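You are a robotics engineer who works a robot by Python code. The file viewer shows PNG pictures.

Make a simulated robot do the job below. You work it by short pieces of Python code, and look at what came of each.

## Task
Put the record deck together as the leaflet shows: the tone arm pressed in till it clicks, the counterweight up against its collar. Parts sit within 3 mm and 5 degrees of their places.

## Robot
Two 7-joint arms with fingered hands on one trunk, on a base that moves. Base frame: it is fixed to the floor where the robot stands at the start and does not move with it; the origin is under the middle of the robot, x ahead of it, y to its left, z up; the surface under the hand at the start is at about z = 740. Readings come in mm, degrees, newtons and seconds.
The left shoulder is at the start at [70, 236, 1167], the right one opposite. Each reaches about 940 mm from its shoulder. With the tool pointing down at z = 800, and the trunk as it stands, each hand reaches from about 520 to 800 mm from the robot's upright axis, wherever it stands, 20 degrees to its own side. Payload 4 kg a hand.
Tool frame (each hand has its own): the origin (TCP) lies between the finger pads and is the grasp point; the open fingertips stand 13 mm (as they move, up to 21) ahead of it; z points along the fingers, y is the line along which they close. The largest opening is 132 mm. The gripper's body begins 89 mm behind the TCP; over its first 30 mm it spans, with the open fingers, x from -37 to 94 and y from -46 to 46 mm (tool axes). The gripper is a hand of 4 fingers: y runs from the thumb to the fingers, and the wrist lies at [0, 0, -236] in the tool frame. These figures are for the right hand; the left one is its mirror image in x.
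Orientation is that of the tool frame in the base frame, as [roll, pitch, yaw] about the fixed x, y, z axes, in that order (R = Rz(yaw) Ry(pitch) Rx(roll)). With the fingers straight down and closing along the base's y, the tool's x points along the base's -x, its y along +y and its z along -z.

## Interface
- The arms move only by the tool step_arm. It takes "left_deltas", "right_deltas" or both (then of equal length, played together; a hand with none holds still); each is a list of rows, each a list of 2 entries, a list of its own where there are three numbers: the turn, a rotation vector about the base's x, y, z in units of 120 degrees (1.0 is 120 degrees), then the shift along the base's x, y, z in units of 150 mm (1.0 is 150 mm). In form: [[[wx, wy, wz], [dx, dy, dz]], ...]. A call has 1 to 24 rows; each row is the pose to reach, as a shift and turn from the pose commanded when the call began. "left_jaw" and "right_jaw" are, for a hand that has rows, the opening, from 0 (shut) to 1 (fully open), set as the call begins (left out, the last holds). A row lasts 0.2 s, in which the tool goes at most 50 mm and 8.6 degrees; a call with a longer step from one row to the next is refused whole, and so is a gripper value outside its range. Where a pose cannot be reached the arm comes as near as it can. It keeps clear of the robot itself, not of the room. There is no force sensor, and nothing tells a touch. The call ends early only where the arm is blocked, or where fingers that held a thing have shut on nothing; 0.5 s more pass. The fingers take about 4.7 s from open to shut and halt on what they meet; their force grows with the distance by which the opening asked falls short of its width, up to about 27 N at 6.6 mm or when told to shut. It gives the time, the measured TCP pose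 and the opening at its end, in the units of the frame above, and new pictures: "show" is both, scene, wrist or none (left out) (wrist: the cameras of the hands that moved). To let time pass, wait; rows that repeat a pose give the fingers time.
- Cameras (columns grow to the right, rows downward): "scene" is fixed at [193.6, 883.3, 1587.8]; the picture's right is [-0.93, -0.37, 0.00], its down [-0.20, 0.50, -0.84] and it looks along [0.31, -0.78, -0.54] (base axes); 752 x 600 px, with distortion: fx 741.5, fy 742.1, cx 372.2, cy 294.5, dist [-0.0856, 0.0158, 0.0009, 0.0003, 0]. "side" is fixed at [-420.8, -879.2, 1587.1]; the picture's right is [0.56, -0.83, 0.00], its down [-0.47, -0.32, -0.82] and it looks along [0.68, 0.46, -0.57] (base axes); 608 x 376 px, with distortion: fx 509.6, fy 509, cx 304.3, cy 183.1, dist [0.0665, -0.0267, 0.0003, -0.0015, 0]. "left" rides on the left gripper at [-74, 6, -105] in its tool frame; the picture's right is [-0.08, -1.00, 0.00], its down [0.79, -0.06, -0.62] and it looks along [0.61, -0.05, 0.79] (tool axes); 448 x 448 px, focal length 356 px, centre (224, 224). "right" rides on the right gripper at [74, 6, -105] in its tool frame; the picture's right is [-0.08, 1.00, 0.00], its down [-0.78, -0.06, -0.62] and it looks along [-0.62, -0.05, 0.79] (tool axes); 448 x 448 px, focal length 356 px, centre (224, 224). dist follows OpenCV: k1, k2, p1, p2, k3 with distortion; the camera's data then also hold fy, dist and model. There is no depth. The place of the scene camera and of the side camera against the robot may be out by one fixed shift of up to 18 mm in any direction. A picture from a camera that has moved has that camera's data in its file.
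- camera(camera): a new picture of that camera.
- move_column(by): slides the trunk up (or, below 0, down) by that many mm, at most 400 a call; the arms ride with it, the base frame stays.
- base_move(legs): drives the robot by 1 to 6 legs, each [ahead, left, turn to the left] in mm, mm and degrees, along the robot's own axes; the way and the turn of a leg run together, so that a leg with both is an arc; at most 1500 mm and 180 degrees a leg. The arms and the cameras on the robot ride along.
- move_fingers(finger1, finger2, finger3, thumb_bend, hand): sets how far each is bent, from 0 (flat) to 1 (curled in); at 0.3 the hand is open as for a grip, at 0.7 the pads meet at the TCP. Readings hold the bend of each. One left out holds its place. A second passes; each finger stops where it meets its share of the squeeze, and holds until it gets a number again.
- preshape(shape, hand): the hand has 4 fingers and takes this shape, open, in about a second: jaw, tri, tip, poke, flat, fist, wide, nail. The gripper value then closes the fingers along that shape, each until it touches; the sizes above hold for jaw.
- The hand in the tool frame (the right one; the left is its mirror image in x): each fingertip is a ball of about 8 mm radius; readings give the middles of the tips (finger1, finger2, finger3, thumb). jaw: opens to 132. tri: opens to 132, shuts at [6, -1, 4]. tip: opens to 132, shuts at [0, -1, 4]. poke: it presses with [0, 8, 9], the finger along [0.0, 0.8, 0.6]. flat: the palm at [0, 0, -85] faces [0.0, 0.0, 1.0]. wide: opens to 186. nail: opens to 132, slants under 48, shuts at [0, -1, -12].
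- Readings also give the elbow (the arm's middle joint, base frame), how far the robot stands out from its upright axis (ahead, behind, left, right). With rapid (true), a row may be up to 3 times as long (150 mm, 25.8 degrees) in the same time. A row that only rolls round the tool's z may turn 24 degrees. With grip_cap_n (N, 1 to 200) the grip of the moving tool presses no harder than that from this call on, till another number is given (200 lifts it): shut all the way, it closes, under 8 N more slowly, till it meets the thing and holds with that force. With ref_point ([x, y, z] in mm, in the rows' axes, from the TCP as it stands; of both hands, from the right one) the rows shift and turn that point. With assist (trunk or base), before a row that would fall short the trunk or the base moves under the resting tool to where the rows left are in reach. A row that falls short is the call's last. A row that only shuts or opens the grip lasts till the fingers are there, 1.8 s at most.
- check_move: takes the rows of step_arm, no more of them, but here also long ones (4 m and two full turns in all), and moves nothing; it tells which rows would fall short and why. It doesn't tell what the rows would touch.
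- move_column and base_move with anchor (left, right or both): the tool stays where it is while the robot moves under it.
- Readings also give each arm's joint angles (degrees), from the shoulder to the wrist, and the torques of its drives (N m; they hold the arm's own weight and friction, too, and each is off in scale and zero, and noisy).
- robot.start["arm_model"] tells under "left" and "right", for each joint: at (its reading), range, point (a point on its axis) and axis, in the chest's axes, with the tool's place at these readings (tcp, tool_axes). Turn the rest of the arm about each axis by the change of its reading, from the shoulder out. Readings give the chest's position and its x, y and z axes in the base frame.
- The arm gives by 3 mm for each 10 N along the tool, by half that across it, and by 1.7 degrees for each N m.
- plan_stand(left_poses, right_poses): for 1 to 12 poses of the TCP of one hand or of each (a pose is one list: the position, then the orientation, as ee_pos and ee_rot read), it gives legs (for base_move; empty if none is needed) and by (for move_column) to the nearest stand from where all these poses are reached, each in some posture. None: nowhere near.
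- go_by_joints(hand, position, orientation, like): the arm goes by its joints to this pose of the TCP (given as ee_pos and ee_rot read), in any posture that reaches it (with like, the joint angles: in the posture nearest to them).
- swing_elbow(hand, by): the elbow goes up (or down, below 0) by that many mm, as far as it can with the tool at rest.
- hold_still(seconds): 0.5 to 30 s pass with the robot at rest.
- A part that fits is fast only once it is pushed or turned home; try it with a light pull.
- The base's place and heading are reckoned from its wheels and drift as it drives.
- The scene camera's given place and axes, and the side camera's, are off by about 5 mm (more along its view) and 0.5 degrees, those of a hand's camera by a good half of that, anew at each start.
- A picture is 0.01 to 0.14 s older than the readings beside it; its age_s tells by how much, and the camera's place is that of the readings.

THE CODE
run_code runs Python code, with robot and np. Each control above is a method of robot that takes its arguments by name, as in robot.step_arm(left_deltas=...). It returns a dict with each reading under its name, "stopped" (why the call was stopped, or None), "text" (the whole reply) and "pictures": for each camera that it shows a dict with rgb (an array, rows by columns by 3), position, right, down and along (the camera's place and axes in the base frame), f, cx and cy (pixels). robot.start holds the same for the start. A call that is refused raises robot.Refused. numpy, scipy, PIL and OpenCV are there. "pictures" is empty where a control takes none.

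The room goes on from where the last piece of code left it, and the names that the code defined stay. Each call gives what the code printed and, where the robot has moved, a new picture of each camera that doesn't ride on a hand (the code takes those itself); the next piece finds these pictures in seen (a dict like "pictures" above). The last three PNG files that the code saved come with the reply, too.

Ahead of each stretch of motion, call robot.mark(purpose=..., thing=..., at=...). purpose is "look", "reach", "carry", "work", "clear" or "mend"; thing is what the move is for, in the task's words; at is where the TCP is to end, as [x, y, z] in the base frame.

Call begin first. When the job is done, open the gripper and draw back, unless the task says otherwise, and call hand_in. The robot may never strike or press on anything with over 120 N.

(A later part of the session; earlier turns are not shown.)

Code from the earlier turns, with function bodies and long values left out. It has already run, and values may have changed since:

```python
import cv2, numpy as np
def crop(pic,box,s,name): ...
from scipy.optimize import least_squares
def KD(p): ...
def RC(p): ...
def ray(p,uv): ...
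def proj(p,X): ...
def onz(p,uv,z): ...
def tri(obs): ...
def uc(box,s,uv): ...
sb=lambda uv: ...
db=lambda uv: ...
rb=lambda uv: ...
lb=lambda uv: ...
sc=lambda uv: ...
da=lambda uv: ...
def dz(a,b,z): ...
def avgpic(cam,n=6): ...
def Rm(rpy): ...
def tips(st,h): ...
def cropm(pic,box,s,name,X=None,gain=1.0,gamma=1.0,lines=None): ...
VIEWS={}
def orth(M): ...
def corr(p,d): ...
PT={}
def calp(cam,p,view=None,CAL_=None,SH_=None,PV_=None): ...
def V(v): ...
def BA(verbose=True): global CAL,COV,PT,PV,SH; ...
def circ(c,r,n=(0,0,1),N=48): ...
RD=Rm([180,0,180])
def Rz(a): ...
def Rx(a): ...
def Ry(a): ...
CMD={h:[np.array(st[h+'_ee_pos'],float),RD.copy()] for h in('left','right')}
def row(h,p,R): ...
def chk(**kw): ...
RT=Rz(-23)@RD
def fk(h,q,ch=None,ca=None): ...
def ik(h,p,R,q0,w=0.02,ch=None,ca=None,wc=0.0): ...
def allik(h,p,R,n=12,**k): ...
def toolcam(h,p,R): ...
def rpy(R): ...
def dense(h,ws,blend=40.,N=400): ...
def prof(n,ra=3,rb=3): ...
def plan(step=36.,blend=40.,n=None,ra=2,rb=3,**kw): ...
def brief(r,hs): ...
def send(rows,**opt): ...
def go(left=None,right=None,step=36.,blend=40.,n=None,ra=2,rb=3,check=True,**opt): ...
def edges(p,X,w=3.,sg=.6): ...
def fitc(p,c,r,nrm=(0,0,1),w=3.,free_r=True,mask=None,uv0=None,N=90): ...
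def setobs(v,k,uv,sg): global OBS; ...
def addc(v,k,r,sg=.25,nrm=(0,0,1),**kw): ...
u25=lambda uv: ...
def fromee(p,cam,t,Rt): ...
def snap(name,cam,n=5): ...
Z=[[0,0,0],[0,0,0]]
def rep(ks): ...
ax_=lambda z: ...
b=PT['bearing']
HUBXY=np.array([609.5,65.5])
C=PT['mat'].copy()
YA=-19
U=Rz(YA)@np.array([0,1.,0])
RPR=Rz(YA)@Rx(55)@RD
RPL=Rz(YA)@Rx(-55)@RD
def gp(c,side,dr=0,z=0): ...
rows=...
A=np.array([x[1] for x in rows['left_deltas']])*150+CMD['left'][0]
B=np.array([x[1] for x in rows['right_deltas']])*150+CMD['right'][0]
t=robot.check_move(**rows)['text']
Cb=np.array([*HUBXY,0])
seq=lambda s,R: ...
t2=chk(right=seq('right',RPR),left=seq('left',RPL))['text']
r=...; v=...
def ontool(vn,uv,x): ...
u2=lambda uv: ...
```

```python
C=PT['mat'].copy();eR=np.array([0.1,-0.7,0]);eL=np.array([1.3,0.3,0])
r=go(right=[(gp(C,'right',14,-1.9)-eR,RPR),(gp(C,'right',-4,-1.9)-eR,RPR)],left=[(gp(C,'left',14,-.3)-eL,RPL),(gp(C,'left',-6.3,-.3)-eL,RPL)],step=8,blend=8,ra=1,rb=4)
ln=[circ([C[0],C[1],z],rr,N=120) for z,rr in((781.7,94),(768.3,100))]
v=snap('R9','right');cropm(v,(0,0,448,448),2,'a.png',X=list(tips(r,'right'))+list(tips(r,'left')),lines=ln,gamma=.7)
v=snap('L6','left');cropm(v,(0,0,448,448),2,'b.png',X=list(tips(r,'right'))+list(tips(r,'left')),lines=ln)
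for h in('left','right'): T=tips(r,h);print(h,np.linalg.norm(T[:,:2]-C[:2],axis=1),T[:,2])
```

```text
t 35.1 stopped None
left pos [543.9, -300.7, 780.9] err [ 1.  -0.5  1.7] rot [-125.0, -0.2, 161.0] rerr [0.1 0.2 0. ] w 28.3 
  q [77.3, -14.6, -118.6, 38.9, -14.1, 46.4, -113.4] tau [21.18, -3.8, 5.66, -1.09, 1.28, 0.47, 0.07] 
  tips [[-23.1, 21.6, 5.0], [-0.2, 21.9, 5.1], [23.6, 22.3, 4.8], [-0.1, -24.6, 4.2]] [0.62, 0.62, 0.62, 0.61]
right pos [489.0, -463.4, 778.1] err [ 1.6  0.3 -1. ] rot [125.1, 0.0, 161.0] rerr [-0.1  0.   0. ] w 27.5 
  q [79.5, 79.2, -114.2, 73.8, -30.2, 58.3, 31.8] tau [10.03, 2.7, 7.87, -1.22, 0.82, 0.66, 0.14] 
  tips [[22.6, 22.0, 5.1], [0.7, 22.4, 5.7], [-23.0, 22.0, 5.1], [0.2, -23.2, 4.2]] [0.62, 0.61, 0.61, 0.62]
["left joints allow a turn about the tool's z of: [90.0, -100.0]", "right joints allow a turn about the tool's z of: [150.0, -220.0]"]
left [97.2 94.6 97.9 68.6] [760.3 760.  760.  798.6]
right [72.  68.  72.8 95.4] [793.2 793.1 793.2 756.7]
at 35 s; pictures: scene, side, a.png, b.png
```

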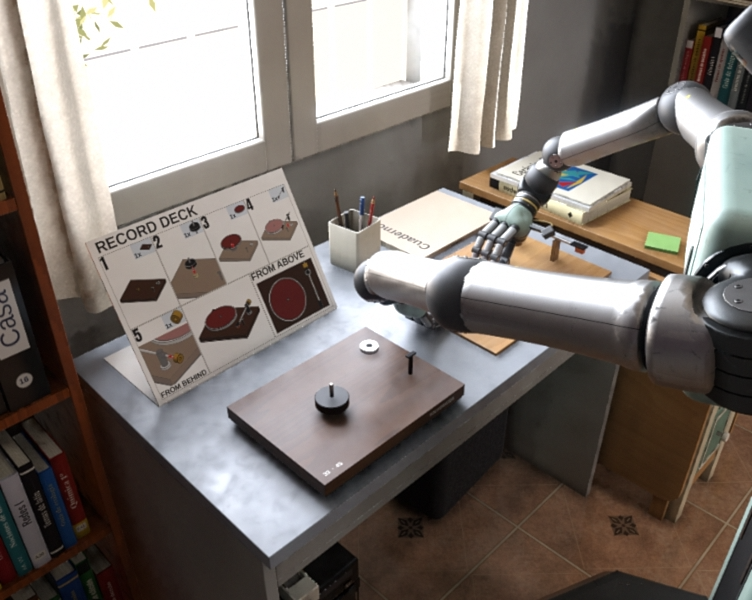

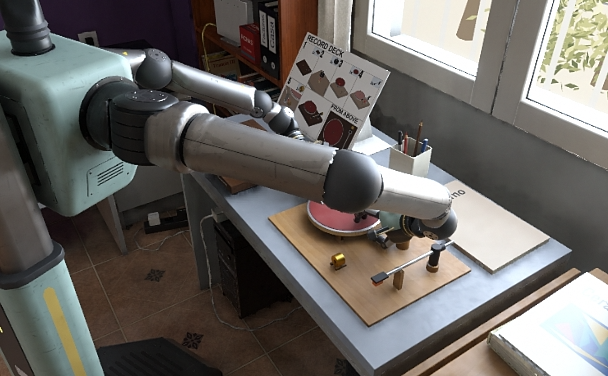

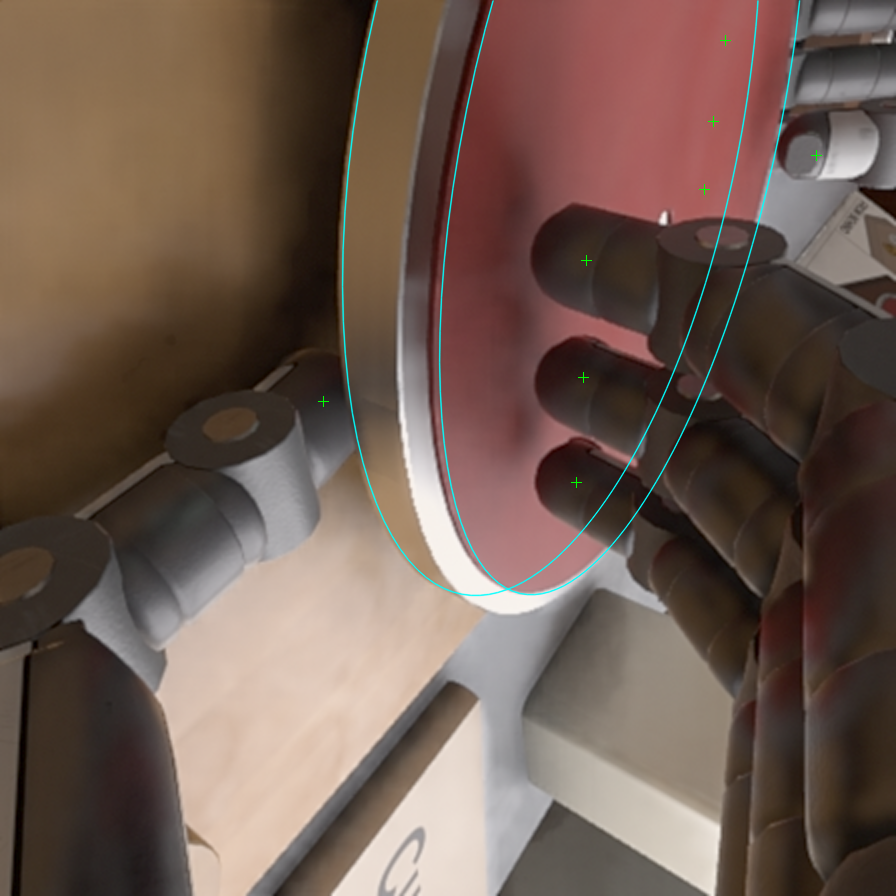

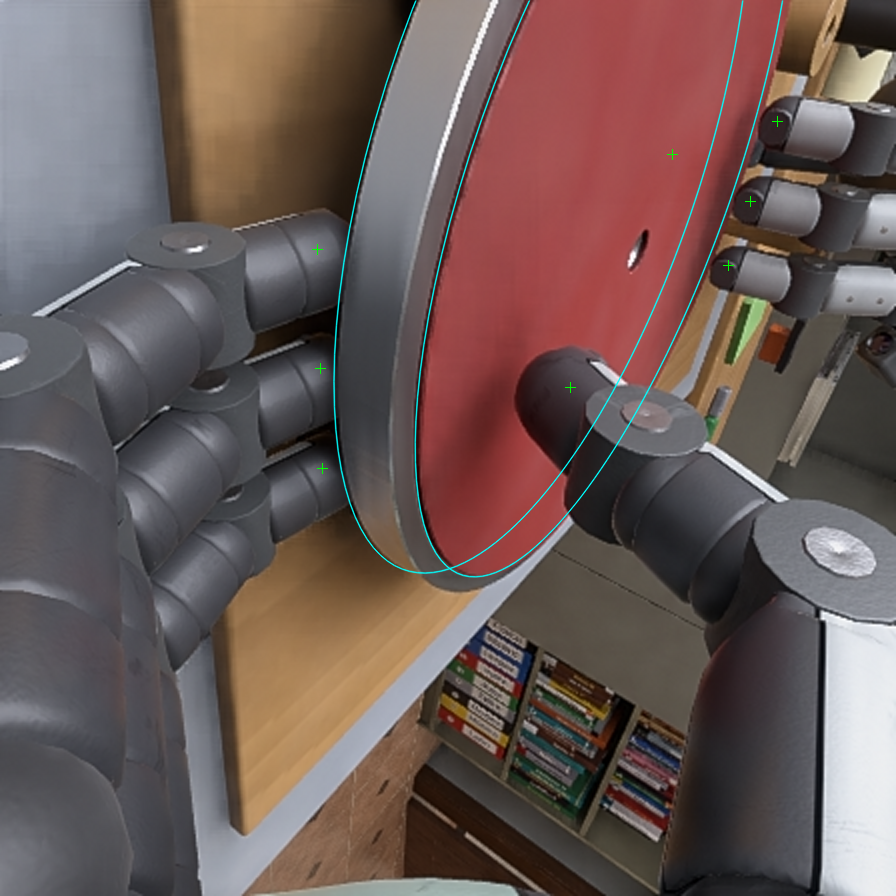

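```python
r=send({'right_deltas':[Z],'left_deltas':[Z]},right_jaw=0,left_jaw=0,grip_cap_n=15)
for h in('left','right'): T=tips(r,h);print(h,np.linalg.norm(T[:,:2]-C[:2],axis=1),T[:,2])
v=snap('R10','right');cropm(v,(0,0,448,448),2,'a.png',lines=ln,gamma=.7)
v=snap('L7','left');cropm(v,(0,0,448,448),2,'b.png',lines=ln)
```

```text
t 36.6 stopped None
right pos [489.0, -463.0, 778.3] err [ 1.6  0.7 -0.8] rot [124.6, -0.2, 161.0] rerr [ 0.4  0.1 -0. ] w 18.4 
  q [79.0, 79.2, -114.0, 73.7, -29.5, 58.8, 32.1] tau [10.31, 3.71, 7.04, -2.57, 0.5, 0.17, 0.13] 
  tips [[23.6, 13.3, 4.6], [-0.1, 14.1, 5.7], [-23.7, 14.4, 5.3], [0.6, -20.7, 2.6]] [0.66, 0.66, 0.66, 0.63]
left pos [542.0, -300.6, 779.1] err [-0.9 -0.4 -0.1] rot [-124.9, -0.2, 161.1] rerr [-0.   0.2  0.1] w 15.1 
  q [77.0, -14.6, -118.5, 38.8, -13.9, 46.3, -113.4] tau [22.32, -1.73, 7.04, -1.85, 1.82, 0.39, -0.08] 
  tips [[-22.6, 17.0, 6.2], [-0.1, 16.3, 5.0], [22.2, 18.7, 5.1], [0.2, -14.3, 3.0]] [0.65, 0.64, 0.64, 0.67]
["left joints allow a turn about the tool's z of: [90.0, -100.0]", "right joints allow a turn about the tool's z of: [150.0, -220.0]"]
left [92.7 90.9 95.2 75. ] [761.5 762.9 760.9 789.1]
right [77.2 72.5 76.7 94.8] [786.7 786.7 787.1 759.8]
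at 37 s; pictures: scene, side, a.png, b.png
```

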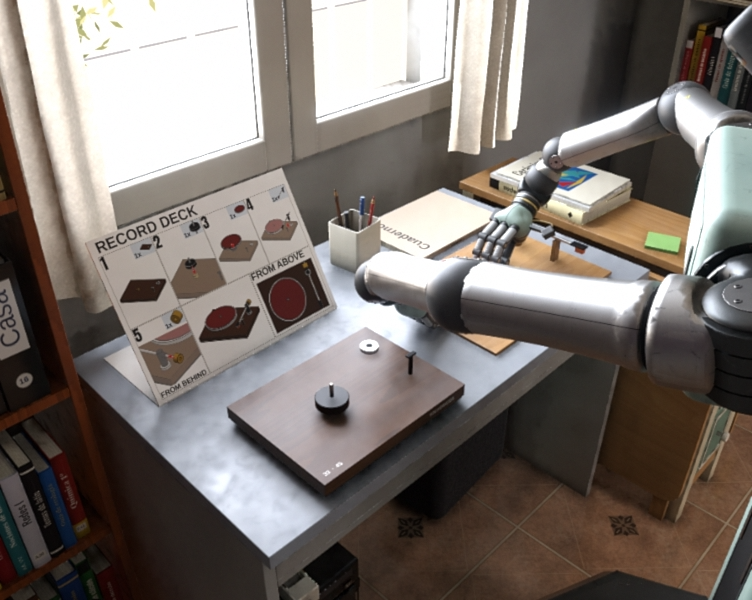

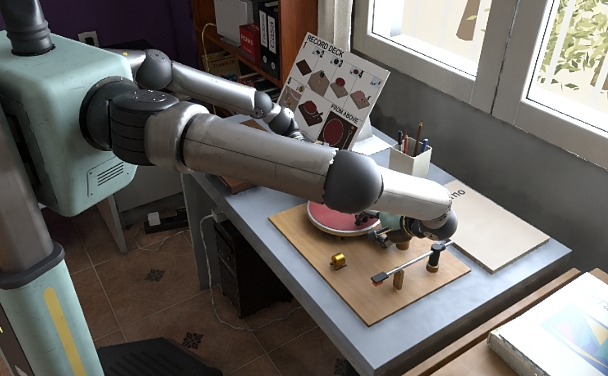

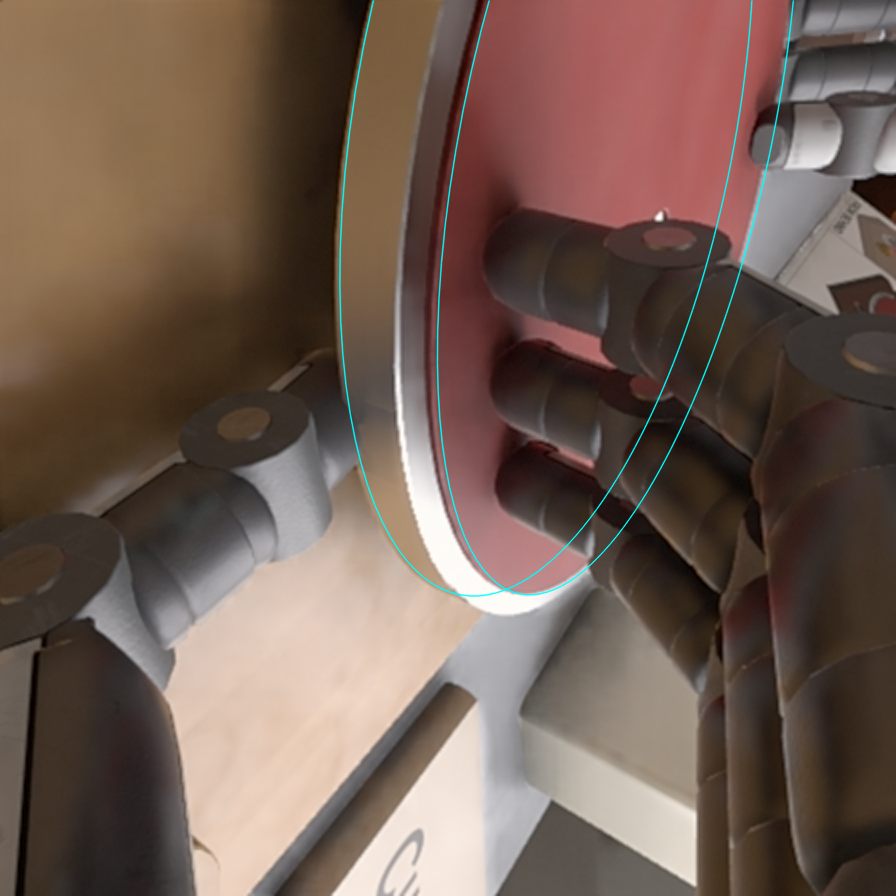

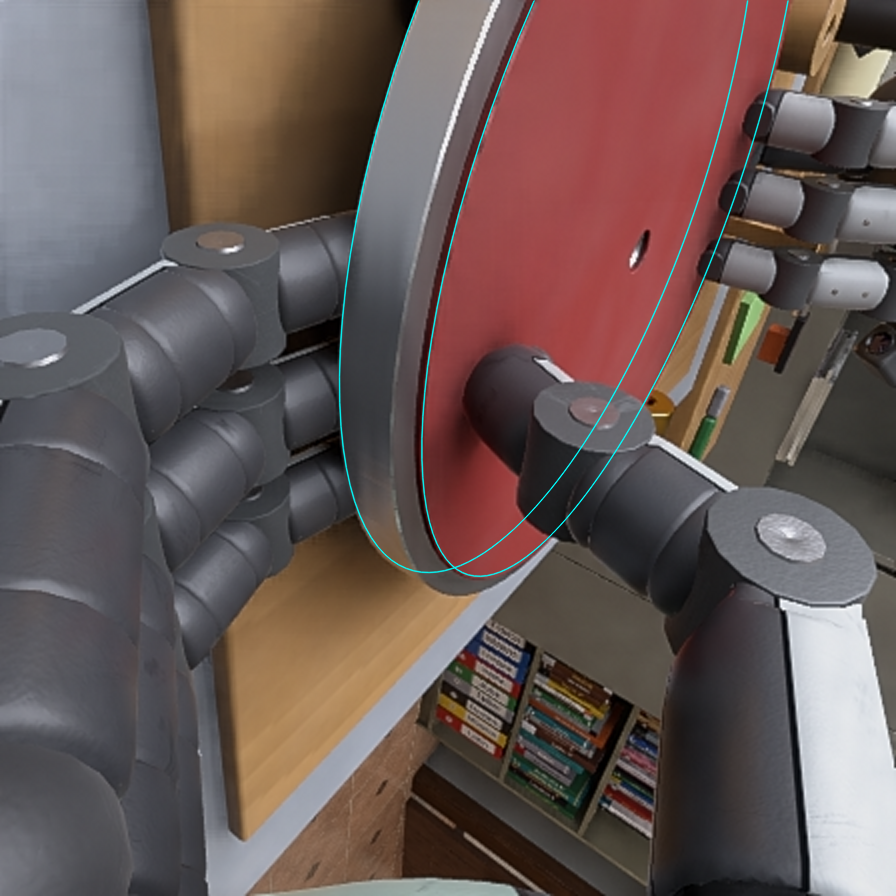

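```python
def both(ds,dl=np.zeros(3),**k):
    return go(left=[(CMD['left'][0]+np.array(d)+dl,) for d in ds],right=[(CMD['right'][0]+np.array(d),) for d in ds],**k)
DEST=np.r_[PT['sp2'][:2]-C[:2],32.5]
G0={h:CMD[h][0].copy() for h in CMD}
robot.mark(purpose='carry',thing='platter',at=(G0['right']+DEST).tolist())
r=both([[0,0,25]],step=8,ra=2,rb=1)
ln2=[l+[0,0,25] for l in ln]
v=snap('R11','right');cropm(v,(0,0,448,448),2,'a.png',lines=ln2,gamma=.7)
v=snap('L8','left');cropm(v,(0,0,448,448),2,'b.png',lines=ln2)
```

```text
t 38.0 stopped None
left pos [544.9, -300.1, 804.1] err [ 2.   0.1 -0.1] rot [-124.7, -0.2, 160.9] rerr [-0.2  0.3 -0.1] w 14.9 
  q [80.2, -12.6, -116.8, 43.7, -14.9, 44.9, -112.2] tau [24.5, -1.27, 8.79, -2.43, 2.36, 0.66, 0.07] 
  tips [[-22.6, 17.0, 6.2], [0.3, 17.9, 4.9], [22.2, 18.7, 5.1], [-0.5, -12.3, 2.2]] [0.64, 0.64, 0.64, 0.67]
right pos [488.4, -463.6, 805.3] err [1.  0.1 1.2] rot [124.6, -0.2, 161.0] rerr [ 0.4  0.1 -0. ] w 18.5 
  q [83.6, 81.5, -113.6, 76.3, -36.0, 57.8, 30.1] tau [12.78, 2.55, 8.6, -1.52, 0.67, 1.16, -0.04] 
  tips [[22.8, 13.7, 5.0], [0.2, 13.2, 4.1], [-22.0, 12.9, 4.6], [0.6, -20.7, 2.6]] [0.67, 0.67, 0.67, 0.63]
["left joints allow a turn about the tool's z of: [100.0, -120.0]", "right joints allow a turn about the tool's z of: [150.0, -210.0]"]
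at 38 s; pictures: scene, side, a.png, b.png
```

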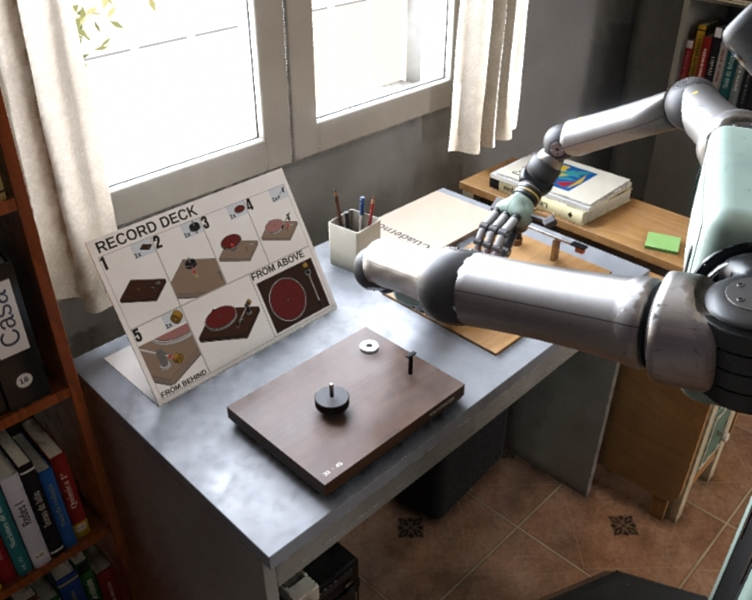

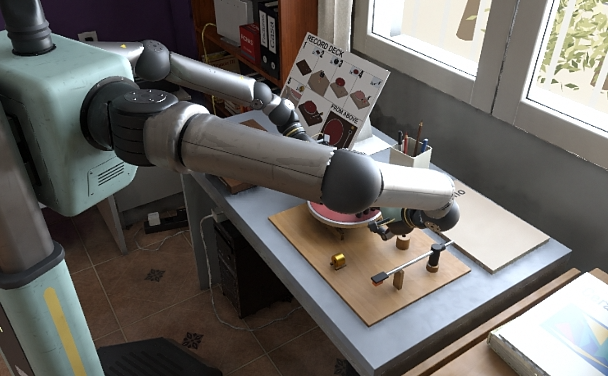

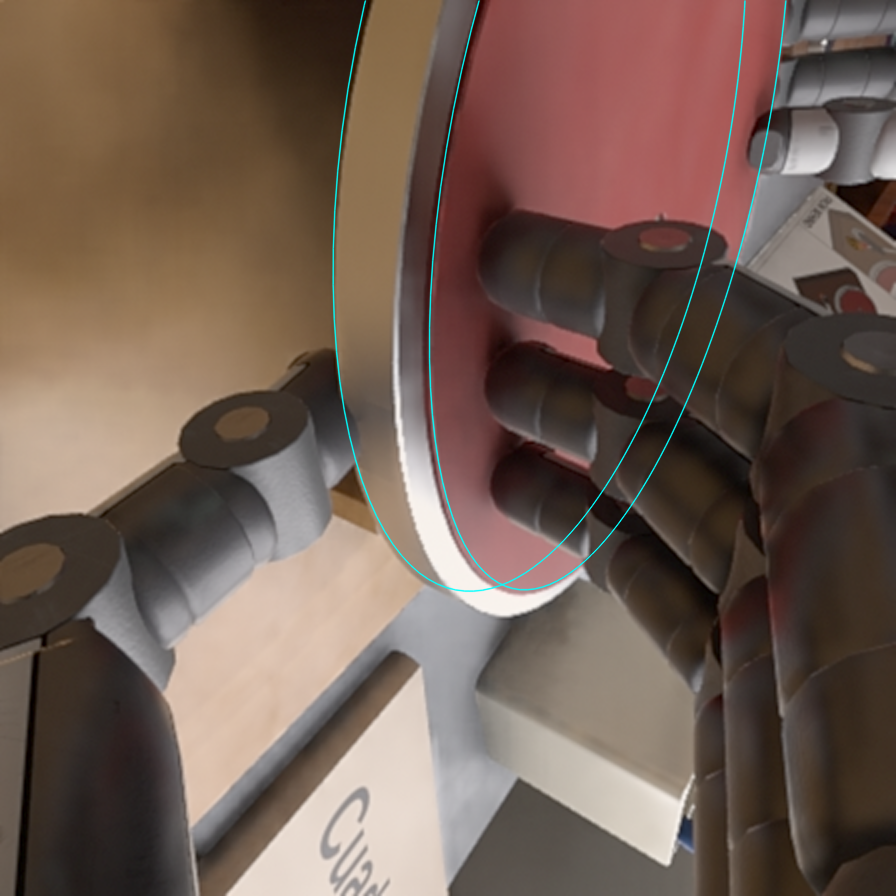

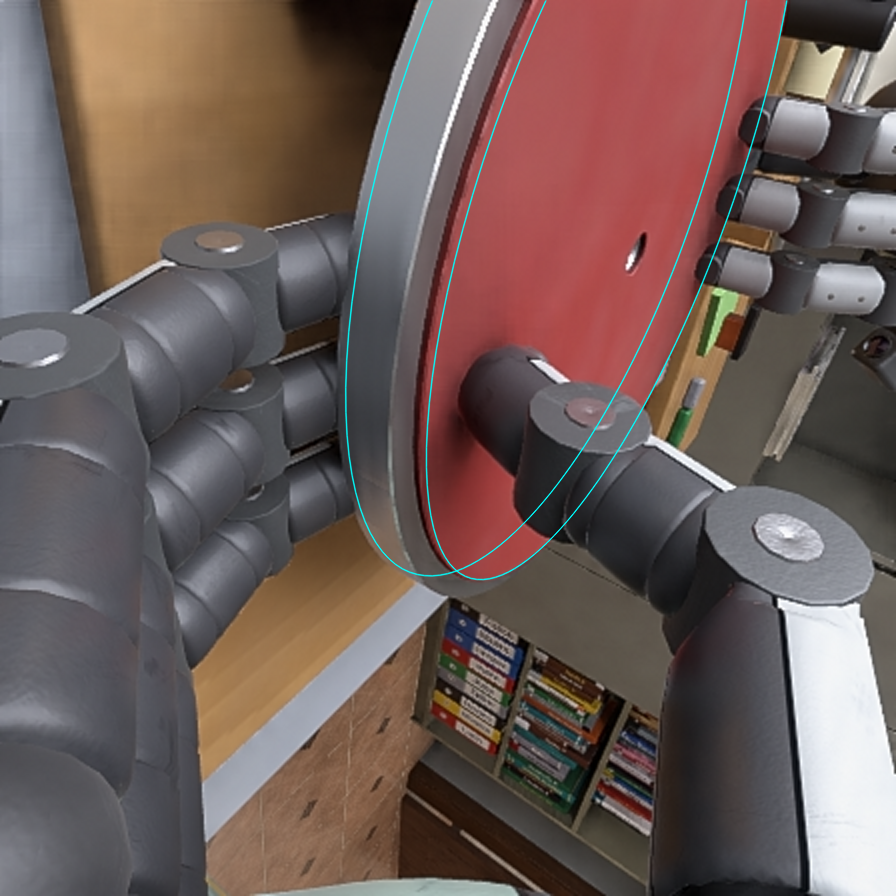

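```python
dx,dy=DEST[:2]-[0.7,0]
r=both([[0,0,80],[dx,dy,80],[dx,dy,42]],n=24,blend=[50,30],ra=2,rb=4)
ln2=[l+[DEST[0],DEST[1],67] for l in ln]
v=snap('R12','right');cropm(v,(0,0,448,448),2,'a.png',lines=ln2,gamma=.7,X=[PT['sp2']])
v=snap('L9','left');cropm(v,(0,0,448,448),2,'b.png',lines=ln2,X=[PT['sp2']])
v=snap('S6','scene');v=snap('D6','side');cropm(v,(180,90,310,180),7,'c.png',lines=ln2)
```

```text
t 43.0 stopped None
left pos [634.4, 147.4, 847.4] err [-0.7  1.   1.2] rot [-124.8, -0.2, 160.8] rerr [-0.1  0.3 -0.2] w 14.0 
  q [92.9, 28.9, -131.9, 53.9, -13.1, 75.1, -130.1] tau [27.1, 1.55, 7.23, -4.39, 1.28, 0.98, -0.05] 
  tips [[-22.6, 17.0, 6.2], [0.3, 17.9, 4.9], [22.2, 18.7, 5.1], [0.3, -12.4, 3.3]] [0.64, 0.64, 0.64, 0.67]
right pos [580.7, -16.3, 846.8] err [1.  0.8 0.7] rot [124.4, -0.2, 161.2] rerr [ 0.6 -0.   0.2] w 16.2 
  q [81.3, 47.3, -104.0, 104.3, -18.4, 6.0, 72.6] tau [20.25, 1.77, 11.08, 0.93, 2.12, 0.11, 0.07] 
  tips [[22.6, 12.7, 6.2], [0.2, 13.2, 4.1], [-22.0, 12.9, 4.6], [-0.2, -22.2, 3.4]] [0.67, 0.67, 0.67, 0.63]
["left joints allow a turn about the tool's z of: [120.0, -360.0]", "right joints allow a turn about the tool's z of: [110.0, -260.0]"]
at 43 s; pictures: scene, side, a.png, b.png, c.png
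```

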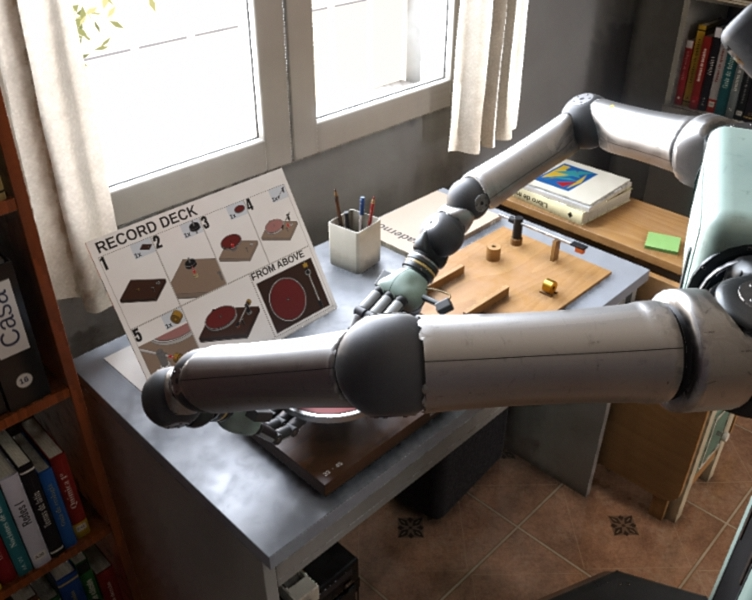

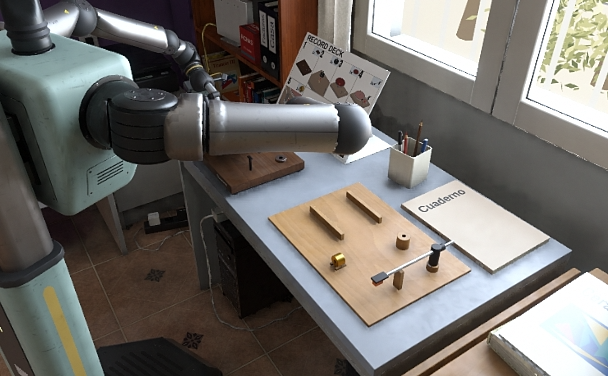

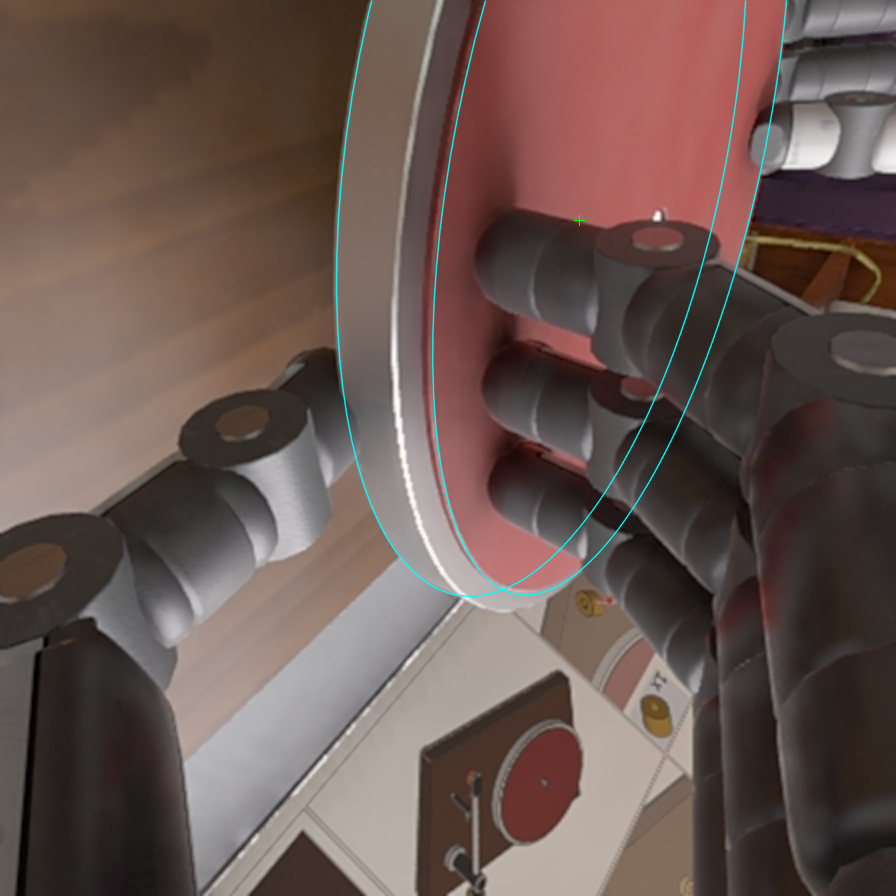

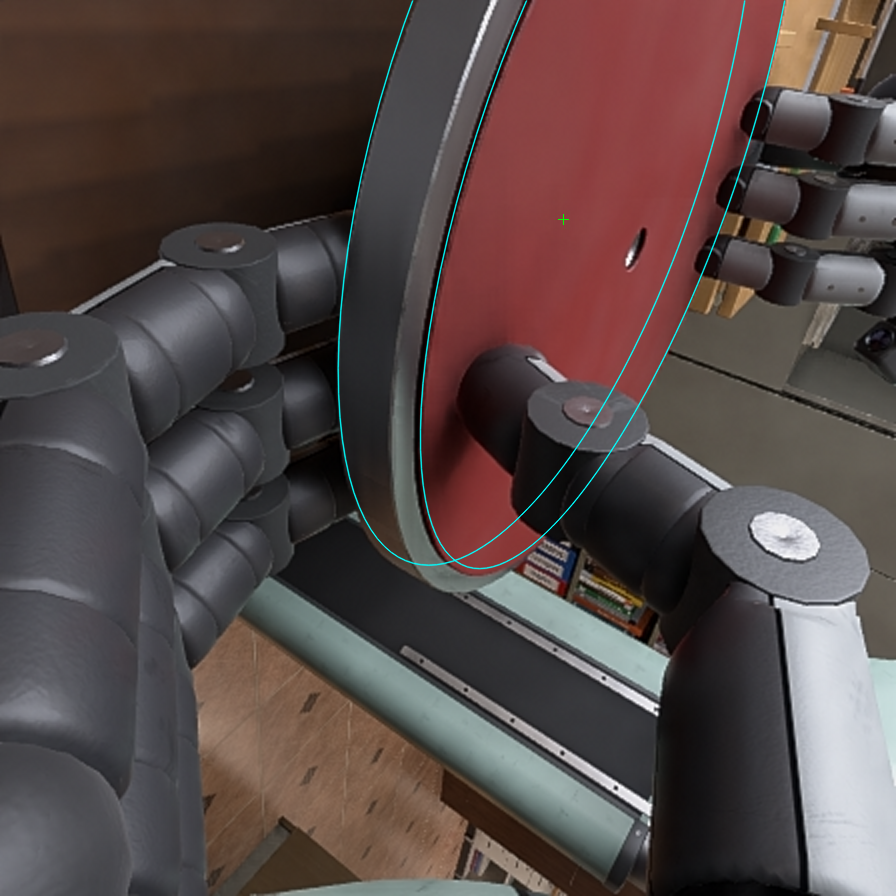

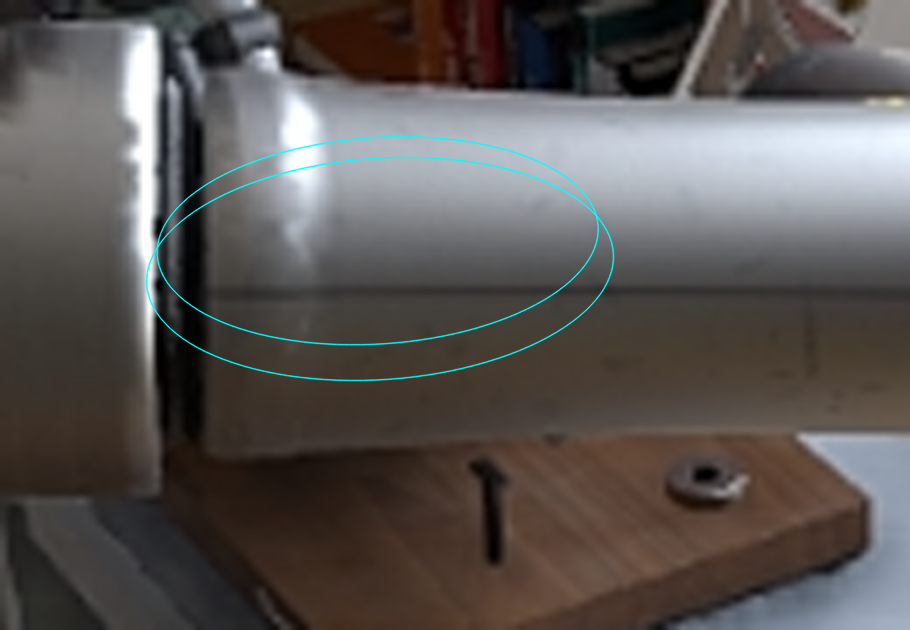

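```python
def redpic(p):
    f=p['rgb'].astype(np.float32);red=(f[...,0]-.5*f[...,1]-.5*f[...,2]-np.abs(f[...,1]-f[...,2]))/(f.mean(2)+20)
    q=dict(p);q['rgb']=np.repeat(np.clip(red*500,0,255)[...,None],3,2);return q
def mR(E): return (E[:,1]<60)|((E[:,0]<238))|((E[:,1]>280)&(E[:,0]<285))|((E[:,0]>362)&(E[:,1]>92)&(E[:,1]<125))
def mL(E): return (E[:,1]<40)|((E[:,0]<227))|((E[:,1]>272)&(E[:,0]<272))|((E[:,0]>310)&(E[:,1]>145)&(E[:,1]<195))
def fitplat(vs,c0,rm=95.):
    x=np.zeros(5);ps=[(redpic(V(v)),mR if v[0]=='R' else mL) for v in vs]
    mk=lambda x:circ(c0+x[:3],rm,(x[3]/57.3,x[4]/57.3,1),360)
    for w in(5,3,2):
        Es=[]
        for p,m in ps: E,n,ok=edges(p,mk(x),w);Es.append((E,n,ok&m(E)))
        f=lambda x:np.concatenate([((proj(p,mk(x))-E)*n).sum(1)[ok] for (p,m),(E,n,ok) in zip(ps,Es)])
        s=least_squares(f,x,loss='cauchy',f_scale=.7);x=s.x
    return (c0+x[:3]).round(2).tolist(),x[3:].round(2).tolist(),round(np.median(np.abs(s.fun)),2)
C2=C+[DEST[0],DEST[1],67]
print(C,C2)
for vs,c0 in[(['R9','L6'],C),(['R10','L7'],C),(['R10'],C),(['L7'],C),(['R12','L9'],C2),(['R12'],C2),(['L9'],C2)]: print(vs,fitplat(vs,c0))
print(tri([(V('L7'),u2((640,249))),(V('R10'),u2((660,229)))]),tri([(V('L9'),u2((635.5,248))),(V('R12'),u2((657,227)))]))
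cropm(V('L9'),(300,105,335,143),16,'a.png',lines=[circ(C2,4.5)]);cropm(V('L7'),(300,105,335,143),16,'b.png',lines=[circ(C,4.5)])
```

```text
[ 515.8 -382.2  781.7] [608.8  64.5 848.7]
['R9', 'L6'] ([514.1, -384.06, 781.18], [0.77, 0.14], np.float64(0.29))
['R10', 'L7'] ([513.74, -382.58, 780.8], [0.57, 0.11], np.float64(0.32))
['R10'] ([516.91, -381.29, 779.66], [-0.15, -0.21], np.float64(0.21))
['L7'] ([517.27, -381.53, 782.32], [0.23, 0.24], np.float64(0.23))
['R12', 'L9'] ([606.39, 64.72, 848.19], [0.34, -0.13], np.float64(0.36))
['R12'] ([612.35, 67.22, 846.55], [-1.04, -1.05], np.float64(0.2))
['L9'] ([608.22, 65.28, 849.0], [0.14, -0.04], np.float64(0.2))
(array([ 514.4, -384.2,  781.5]), [array([ 0.1, -0.2]), array([ 0. , -0.2])]) (array([606.8,  64.1, 848.7]), [array([ 0.1, -0.4]), array([ 0.1, -0.4])])
at 43 s; pictures: a.png, b.png
```

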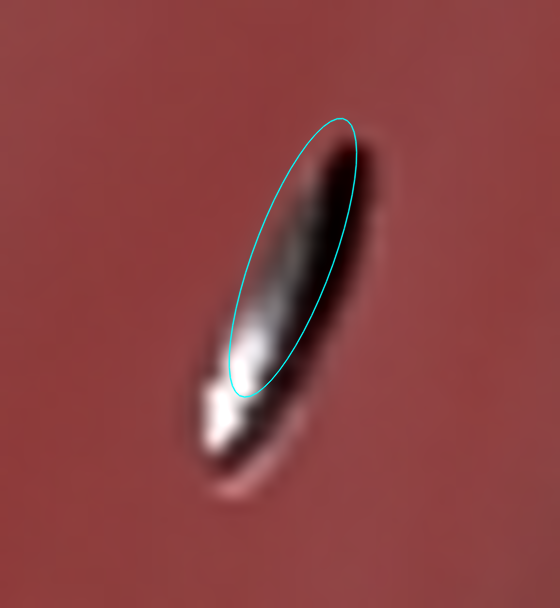

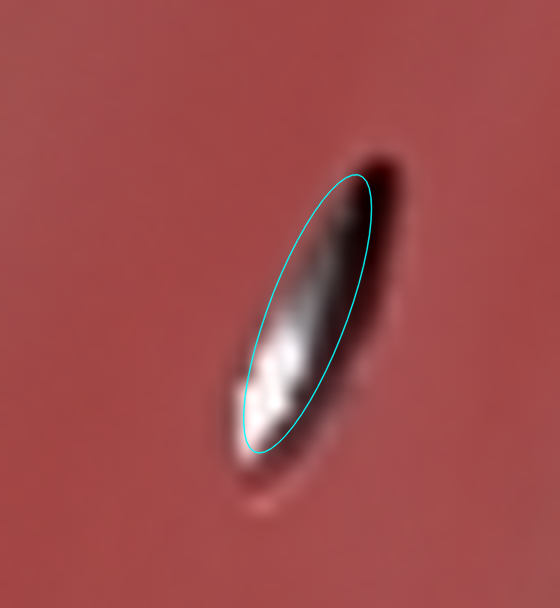

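```python
r=both([[1.3,0.1,-3],[1.3,0.1,-14]],step=3.5,blend=1.5,ra=0,rb=1)
print(fitplat([snap('R13','right') and 'R13',snap('L10','left') and 'L10'],C2-[0,0,14]))
ln2=[l+[DEST[0],DEST[1],53] for l in ln]
cropm(V('L10'),(0,0,448,448),2,'b.png',lines=ln2,X=[PT['sp2']])
```

```text
t 44.4 stopped None
left pos [634.9, 148.7, 833.1] err [-1.5  2.2  0.9] rot [-124.8, -0.3, 161.1] rerr [-0.1  0.3  0.1] w 14.0 
  q [90.9, 27.9, -131.8, 51.5, -12.2, 75.6, -130.3] tau [27.04, 2.22, 7.27, -4.69, 1.24, 1.03, -0.05] 
  tips [[-22.6, 17.0, 6.2], [0.3, 17.9, 4.9], [22.2, 18.7, 5.1], [0.3, -12.4, 3.3]] [0.64, 0.64, 0.64, 0.67]
right pos [580.8, -15.9, 832.4] err [-0.2  1.1  0.3] rot [124.4, -0.2, 161.0] rerr [ 0.6 -0.  -0. ] w 15.9 
  q [79.7, 46.6, -104.2, 102.8, -17.3, 6.1, 71.2] tau [19.62, 1.2, 10.9, 1.04, 1.98, 0.18, -0.01] 
  tips [[22.6, 12.7, 6.2], [0.2, 13.2, 4.1], [-22.0, 12.9, 4.6], [-0.6, -21.2, 4.4]] [0.67, 0.67, 0.67, 0.63]
["left joints allow a turn about the tool's z of: [110.0, -350.0]", "right joints allow a turn about the tool's z of: [110.0, -260.0]"]
([606.68, 65.84, 833.48], [0.49, -0.3], np.float64(0.34))
at 44 s; pictures: scene, side, b.png
```

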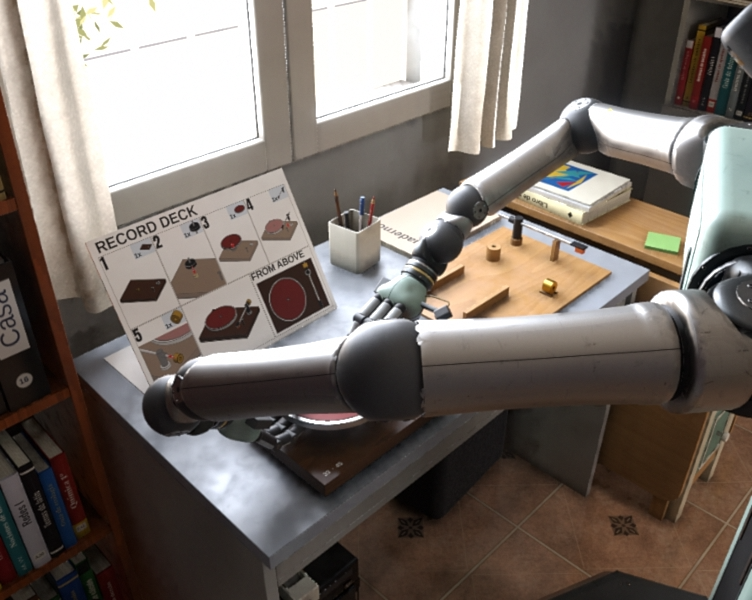

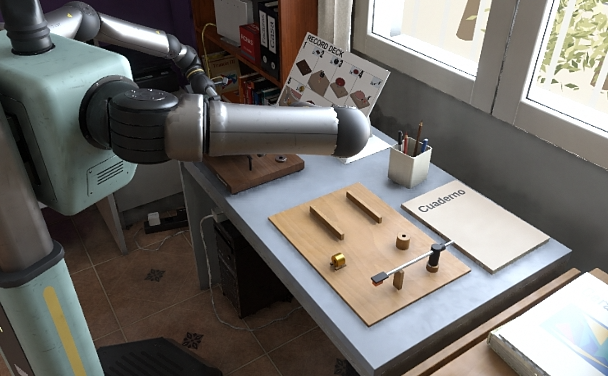

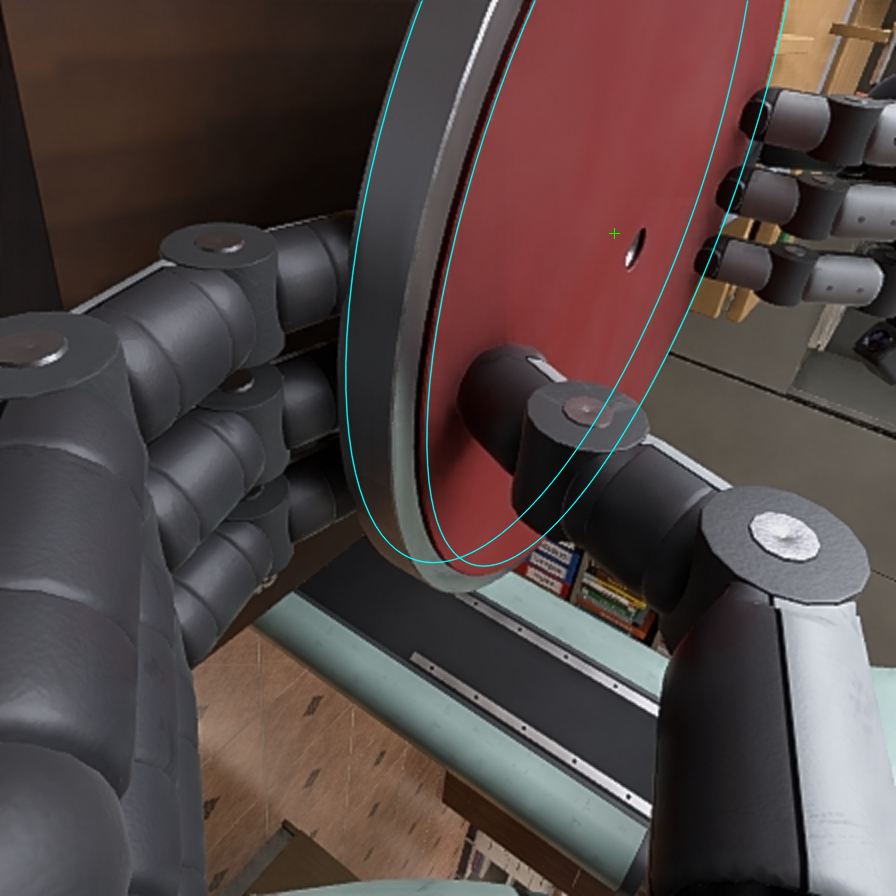

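```python
r=both([[0.3,-0.5,-20.3]],step=5,ra=1,rb=3)
print(fitplat([snap('R14','right') and 'R14',snap('L11','left') and 'L11'],C2-[0,0,34.5]))
ln2=[l+[DEST[0],DEST[1],32.5] for l in ln]
cropm(V('L11'),(0,0,448,448),2,'b.png',lines=ln2,X=[PT['sp2']])
cropm(V('R14'),(0,0,448,448),2,'a.png',lines=ln2,X=[PT['sp2']])
```

```text
t 46.0 stopped None
left pos [635.7, 148.2, 813.6] err [-1.   2.2  1.7] rot [-124.8, -0.2, 161.1] rerr [-0.1  0.3  0.1] w 14.4 
  q [88.0, 26.6, -131.7, 48.3, -11.0, 76.0, -130.7] tau [24.9, 0.51, 5.89, -4.18, 1.13, 0.63, -0.04] 
  tips [[-22.6, 17.0, 6.2], [0.1, 16.9, 4.9], [22.2, 18.7, 5.1], [0.3, -12.4, 3.3]] [0.64, 0.64, 0.64, 0.67]
right pos [581.4, -15.4, 812.9] err [0.1 2.1 1.1] rot [124.8, 0.1, 161.0] rerr [ 0.2 -0.2  0. ] w 16.6 
  q [78.0, 45.6, -105.0, 101.1, -15.9, 6.0, 69.6] tau [17.78, 2.02, 8.43, 1.22, 0.95, -0.02, 0.05] 
  tips [[23.1, 13.6, 5.3], [0.2, 13.2, 4.1], [-22.0, 12.9, 4.6], [-0.6, -21.2, 4.4]] [0.67, 0.67, 0.67, 0.63]
["left joints allow a turn about the tool's z of: [100.0, -350.0]", "right joints allow a turn about the tool's z of: [110.0, -260.0]"]
([606.77, 65.25, 814.71], [0.64, 0.14], np.float64(0.33))
at 46 s; pictures: scene, side, b.png, a.png
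```

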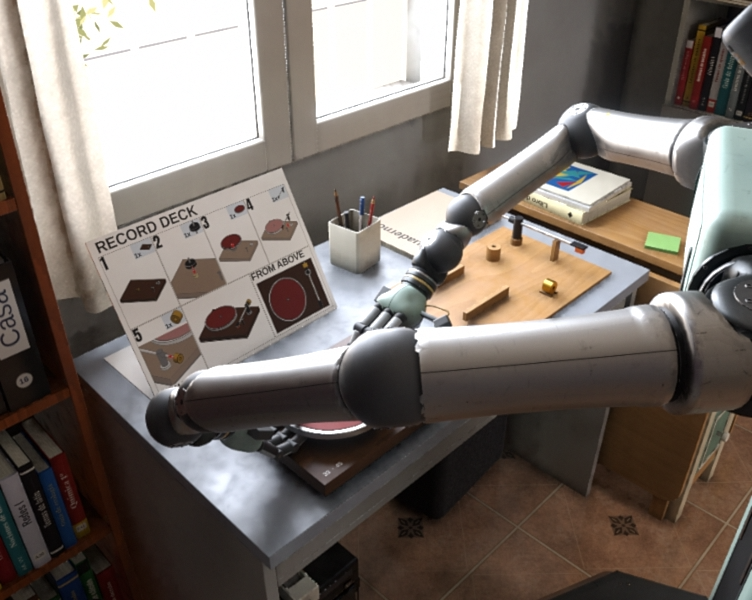

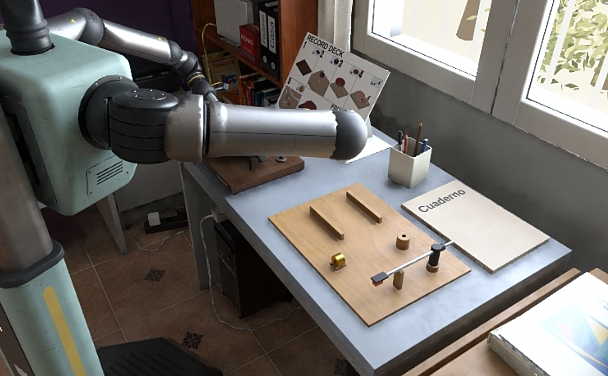

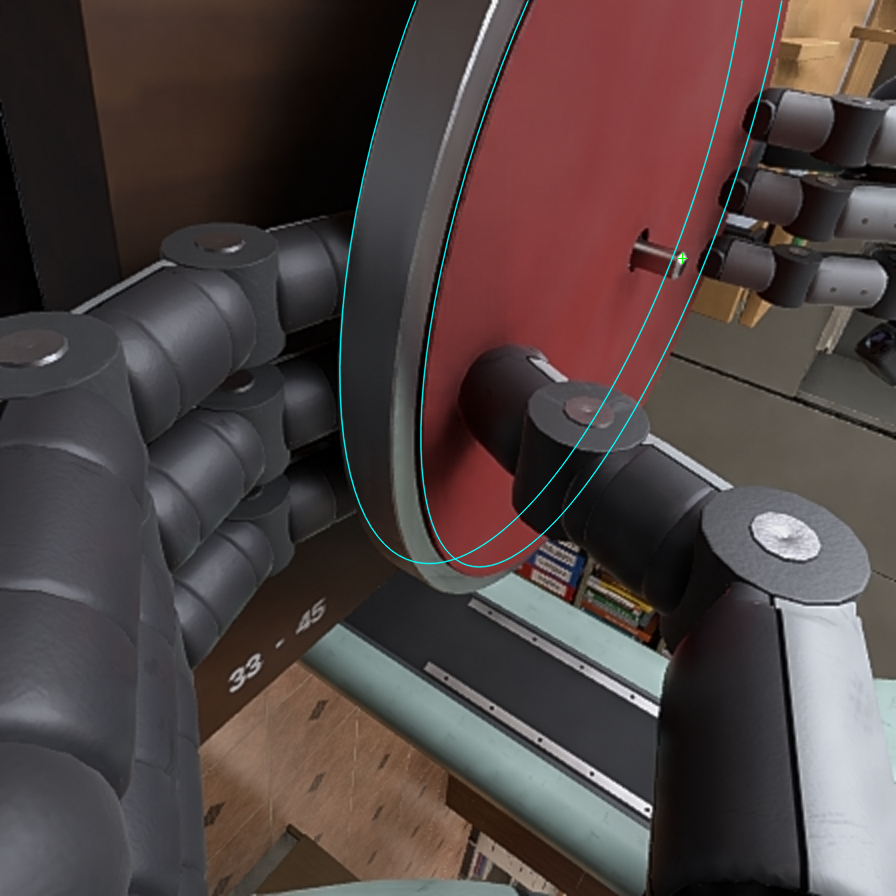

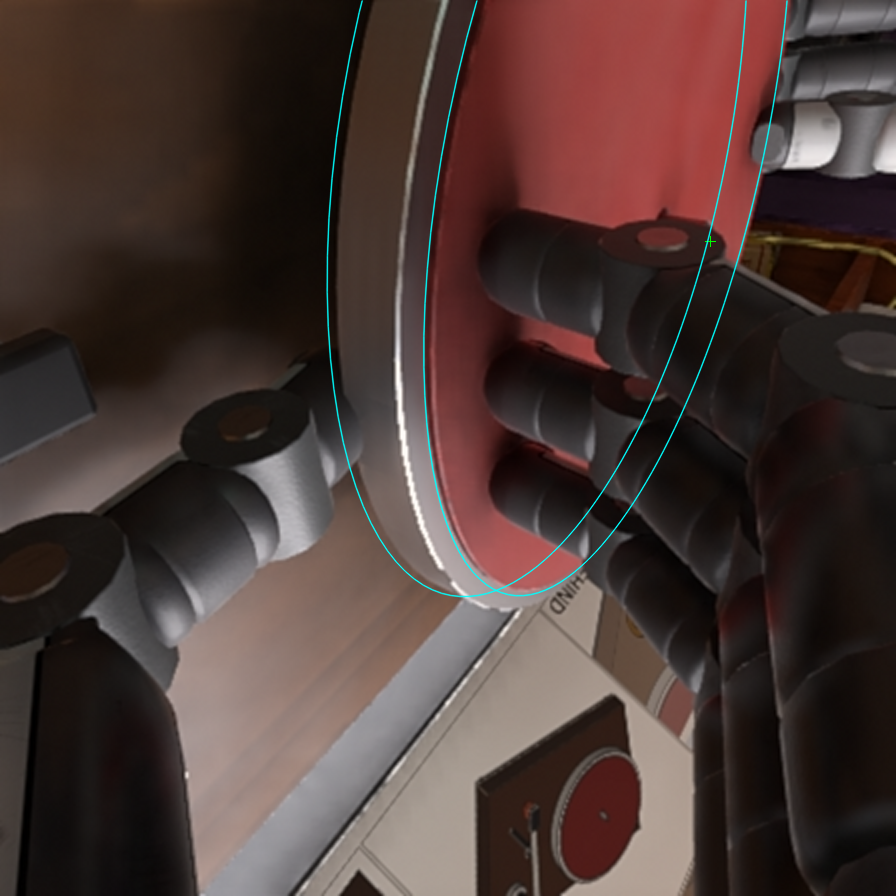

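```python
robot.mark(purpose='clear',thing='platter',at=(CMD['right'][0]-26*U+[0,0,60]).tolist())
r=send({'right_deltas':[Z],'left_deltas':[Z]},right_jaw=29/132,left_jaw=29/132)
for h in('left','right'): T=tips(r,h);print(h,np.linalg.norm(T[:,:2]-HUBXY,axis=1),T[:,2])
snap('R15','right');snap('L12','left');cropm(V('L12'),(0,0,448,448),1.5,'c.png',lines=ln2,X=[PT['sp2']])
A0=PT['arm top'].copy();print(A0,PT['stub end'],PT['head'])
def armmodel(top,yaw=None,R=None,zt=-11.):
    R=Rz(yaw) if R is None else R;ex=R[:,0];ez=R[:,2];ey=R[:,1];o=top+zt*ez
    return [circ(top,10.5,ez),circ(top-52*ez,10.5,ez),circ(o+24*ex,7.2,ex),circ(o+58.5*ex,3,ex)]+[np.array([o+s*4*ey-10*ex,o+s*4*ey-145*ex]) for s in(-1,1)]
cropm(V('R1'),(20,0,150,200),5,'a.png',lines=armmodel(A0,-23.3),gamma=.7)
cropm(V('D5'),(360,225,470,300),9,'b.png',lines=armmodel(A0,-23.3),gamma=.8)
```

```text
t 48.2 stopped None
right pos [580.8, -17.4, 810.7] err [-0.5  0.1 -1.1] rot [125.1, 0.1, 161.0] rerr [-0.1 -0.1 -0. ] w 28.6 
  q [77.8, 45.6, -105.0, 100.9, -16.0, 6.1, 69.5] tau [18.09, 1.09, 9.48, 1.7, 1.74, 0.12, 0.06] 
  tips [[22.9, 22.9, 4.8], [-0.1, 22.4, 4.6], [-22.5, 22.5, 5.5], [0.1, -25.1, 3.8]] [0.61, 0.61, 0.61, 0.61]
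left pos [633.7, 146.6, 813.0] err [-3.   0.6  1.1] rot [-124.9, -0.1, 161.0] rerr [-0.1  0.1  0. ] w 29.0 
  q [87.9, 26.6, -131.7, 48.6, -10.9, 75.7, -130.7] tau [24.13, 0.85, 5.86, -3.18, 0.91, 0.48, -0.01] 
  tips [[-23.3, 21.8, 5.7], [-0.1, 23.0, 5.4], [22.9, 23.0, 6.4], [0.6, -24.3, 4.2]] [0.61, 0.61, 0.61, 0.61]
["left joints allow a turn about the tool's z of: [100.0, -350.0]", "right joints allow a turn about the tool's z of: [110.0, -260.0]"]
left [94.4 93.4 96.2 67.3] [791.8 791.  790.5 830.5]
right [74.3 71.1 73.8 99.1] [826.6 826.4 826.  788. ]
[ 463.3 -642.1  816.3] [ 516.6 -664.8  805.1] [ 316.5 -579.   809.6]
at 48 s; pictures: scene, side, c.png, a.png, b.png
```

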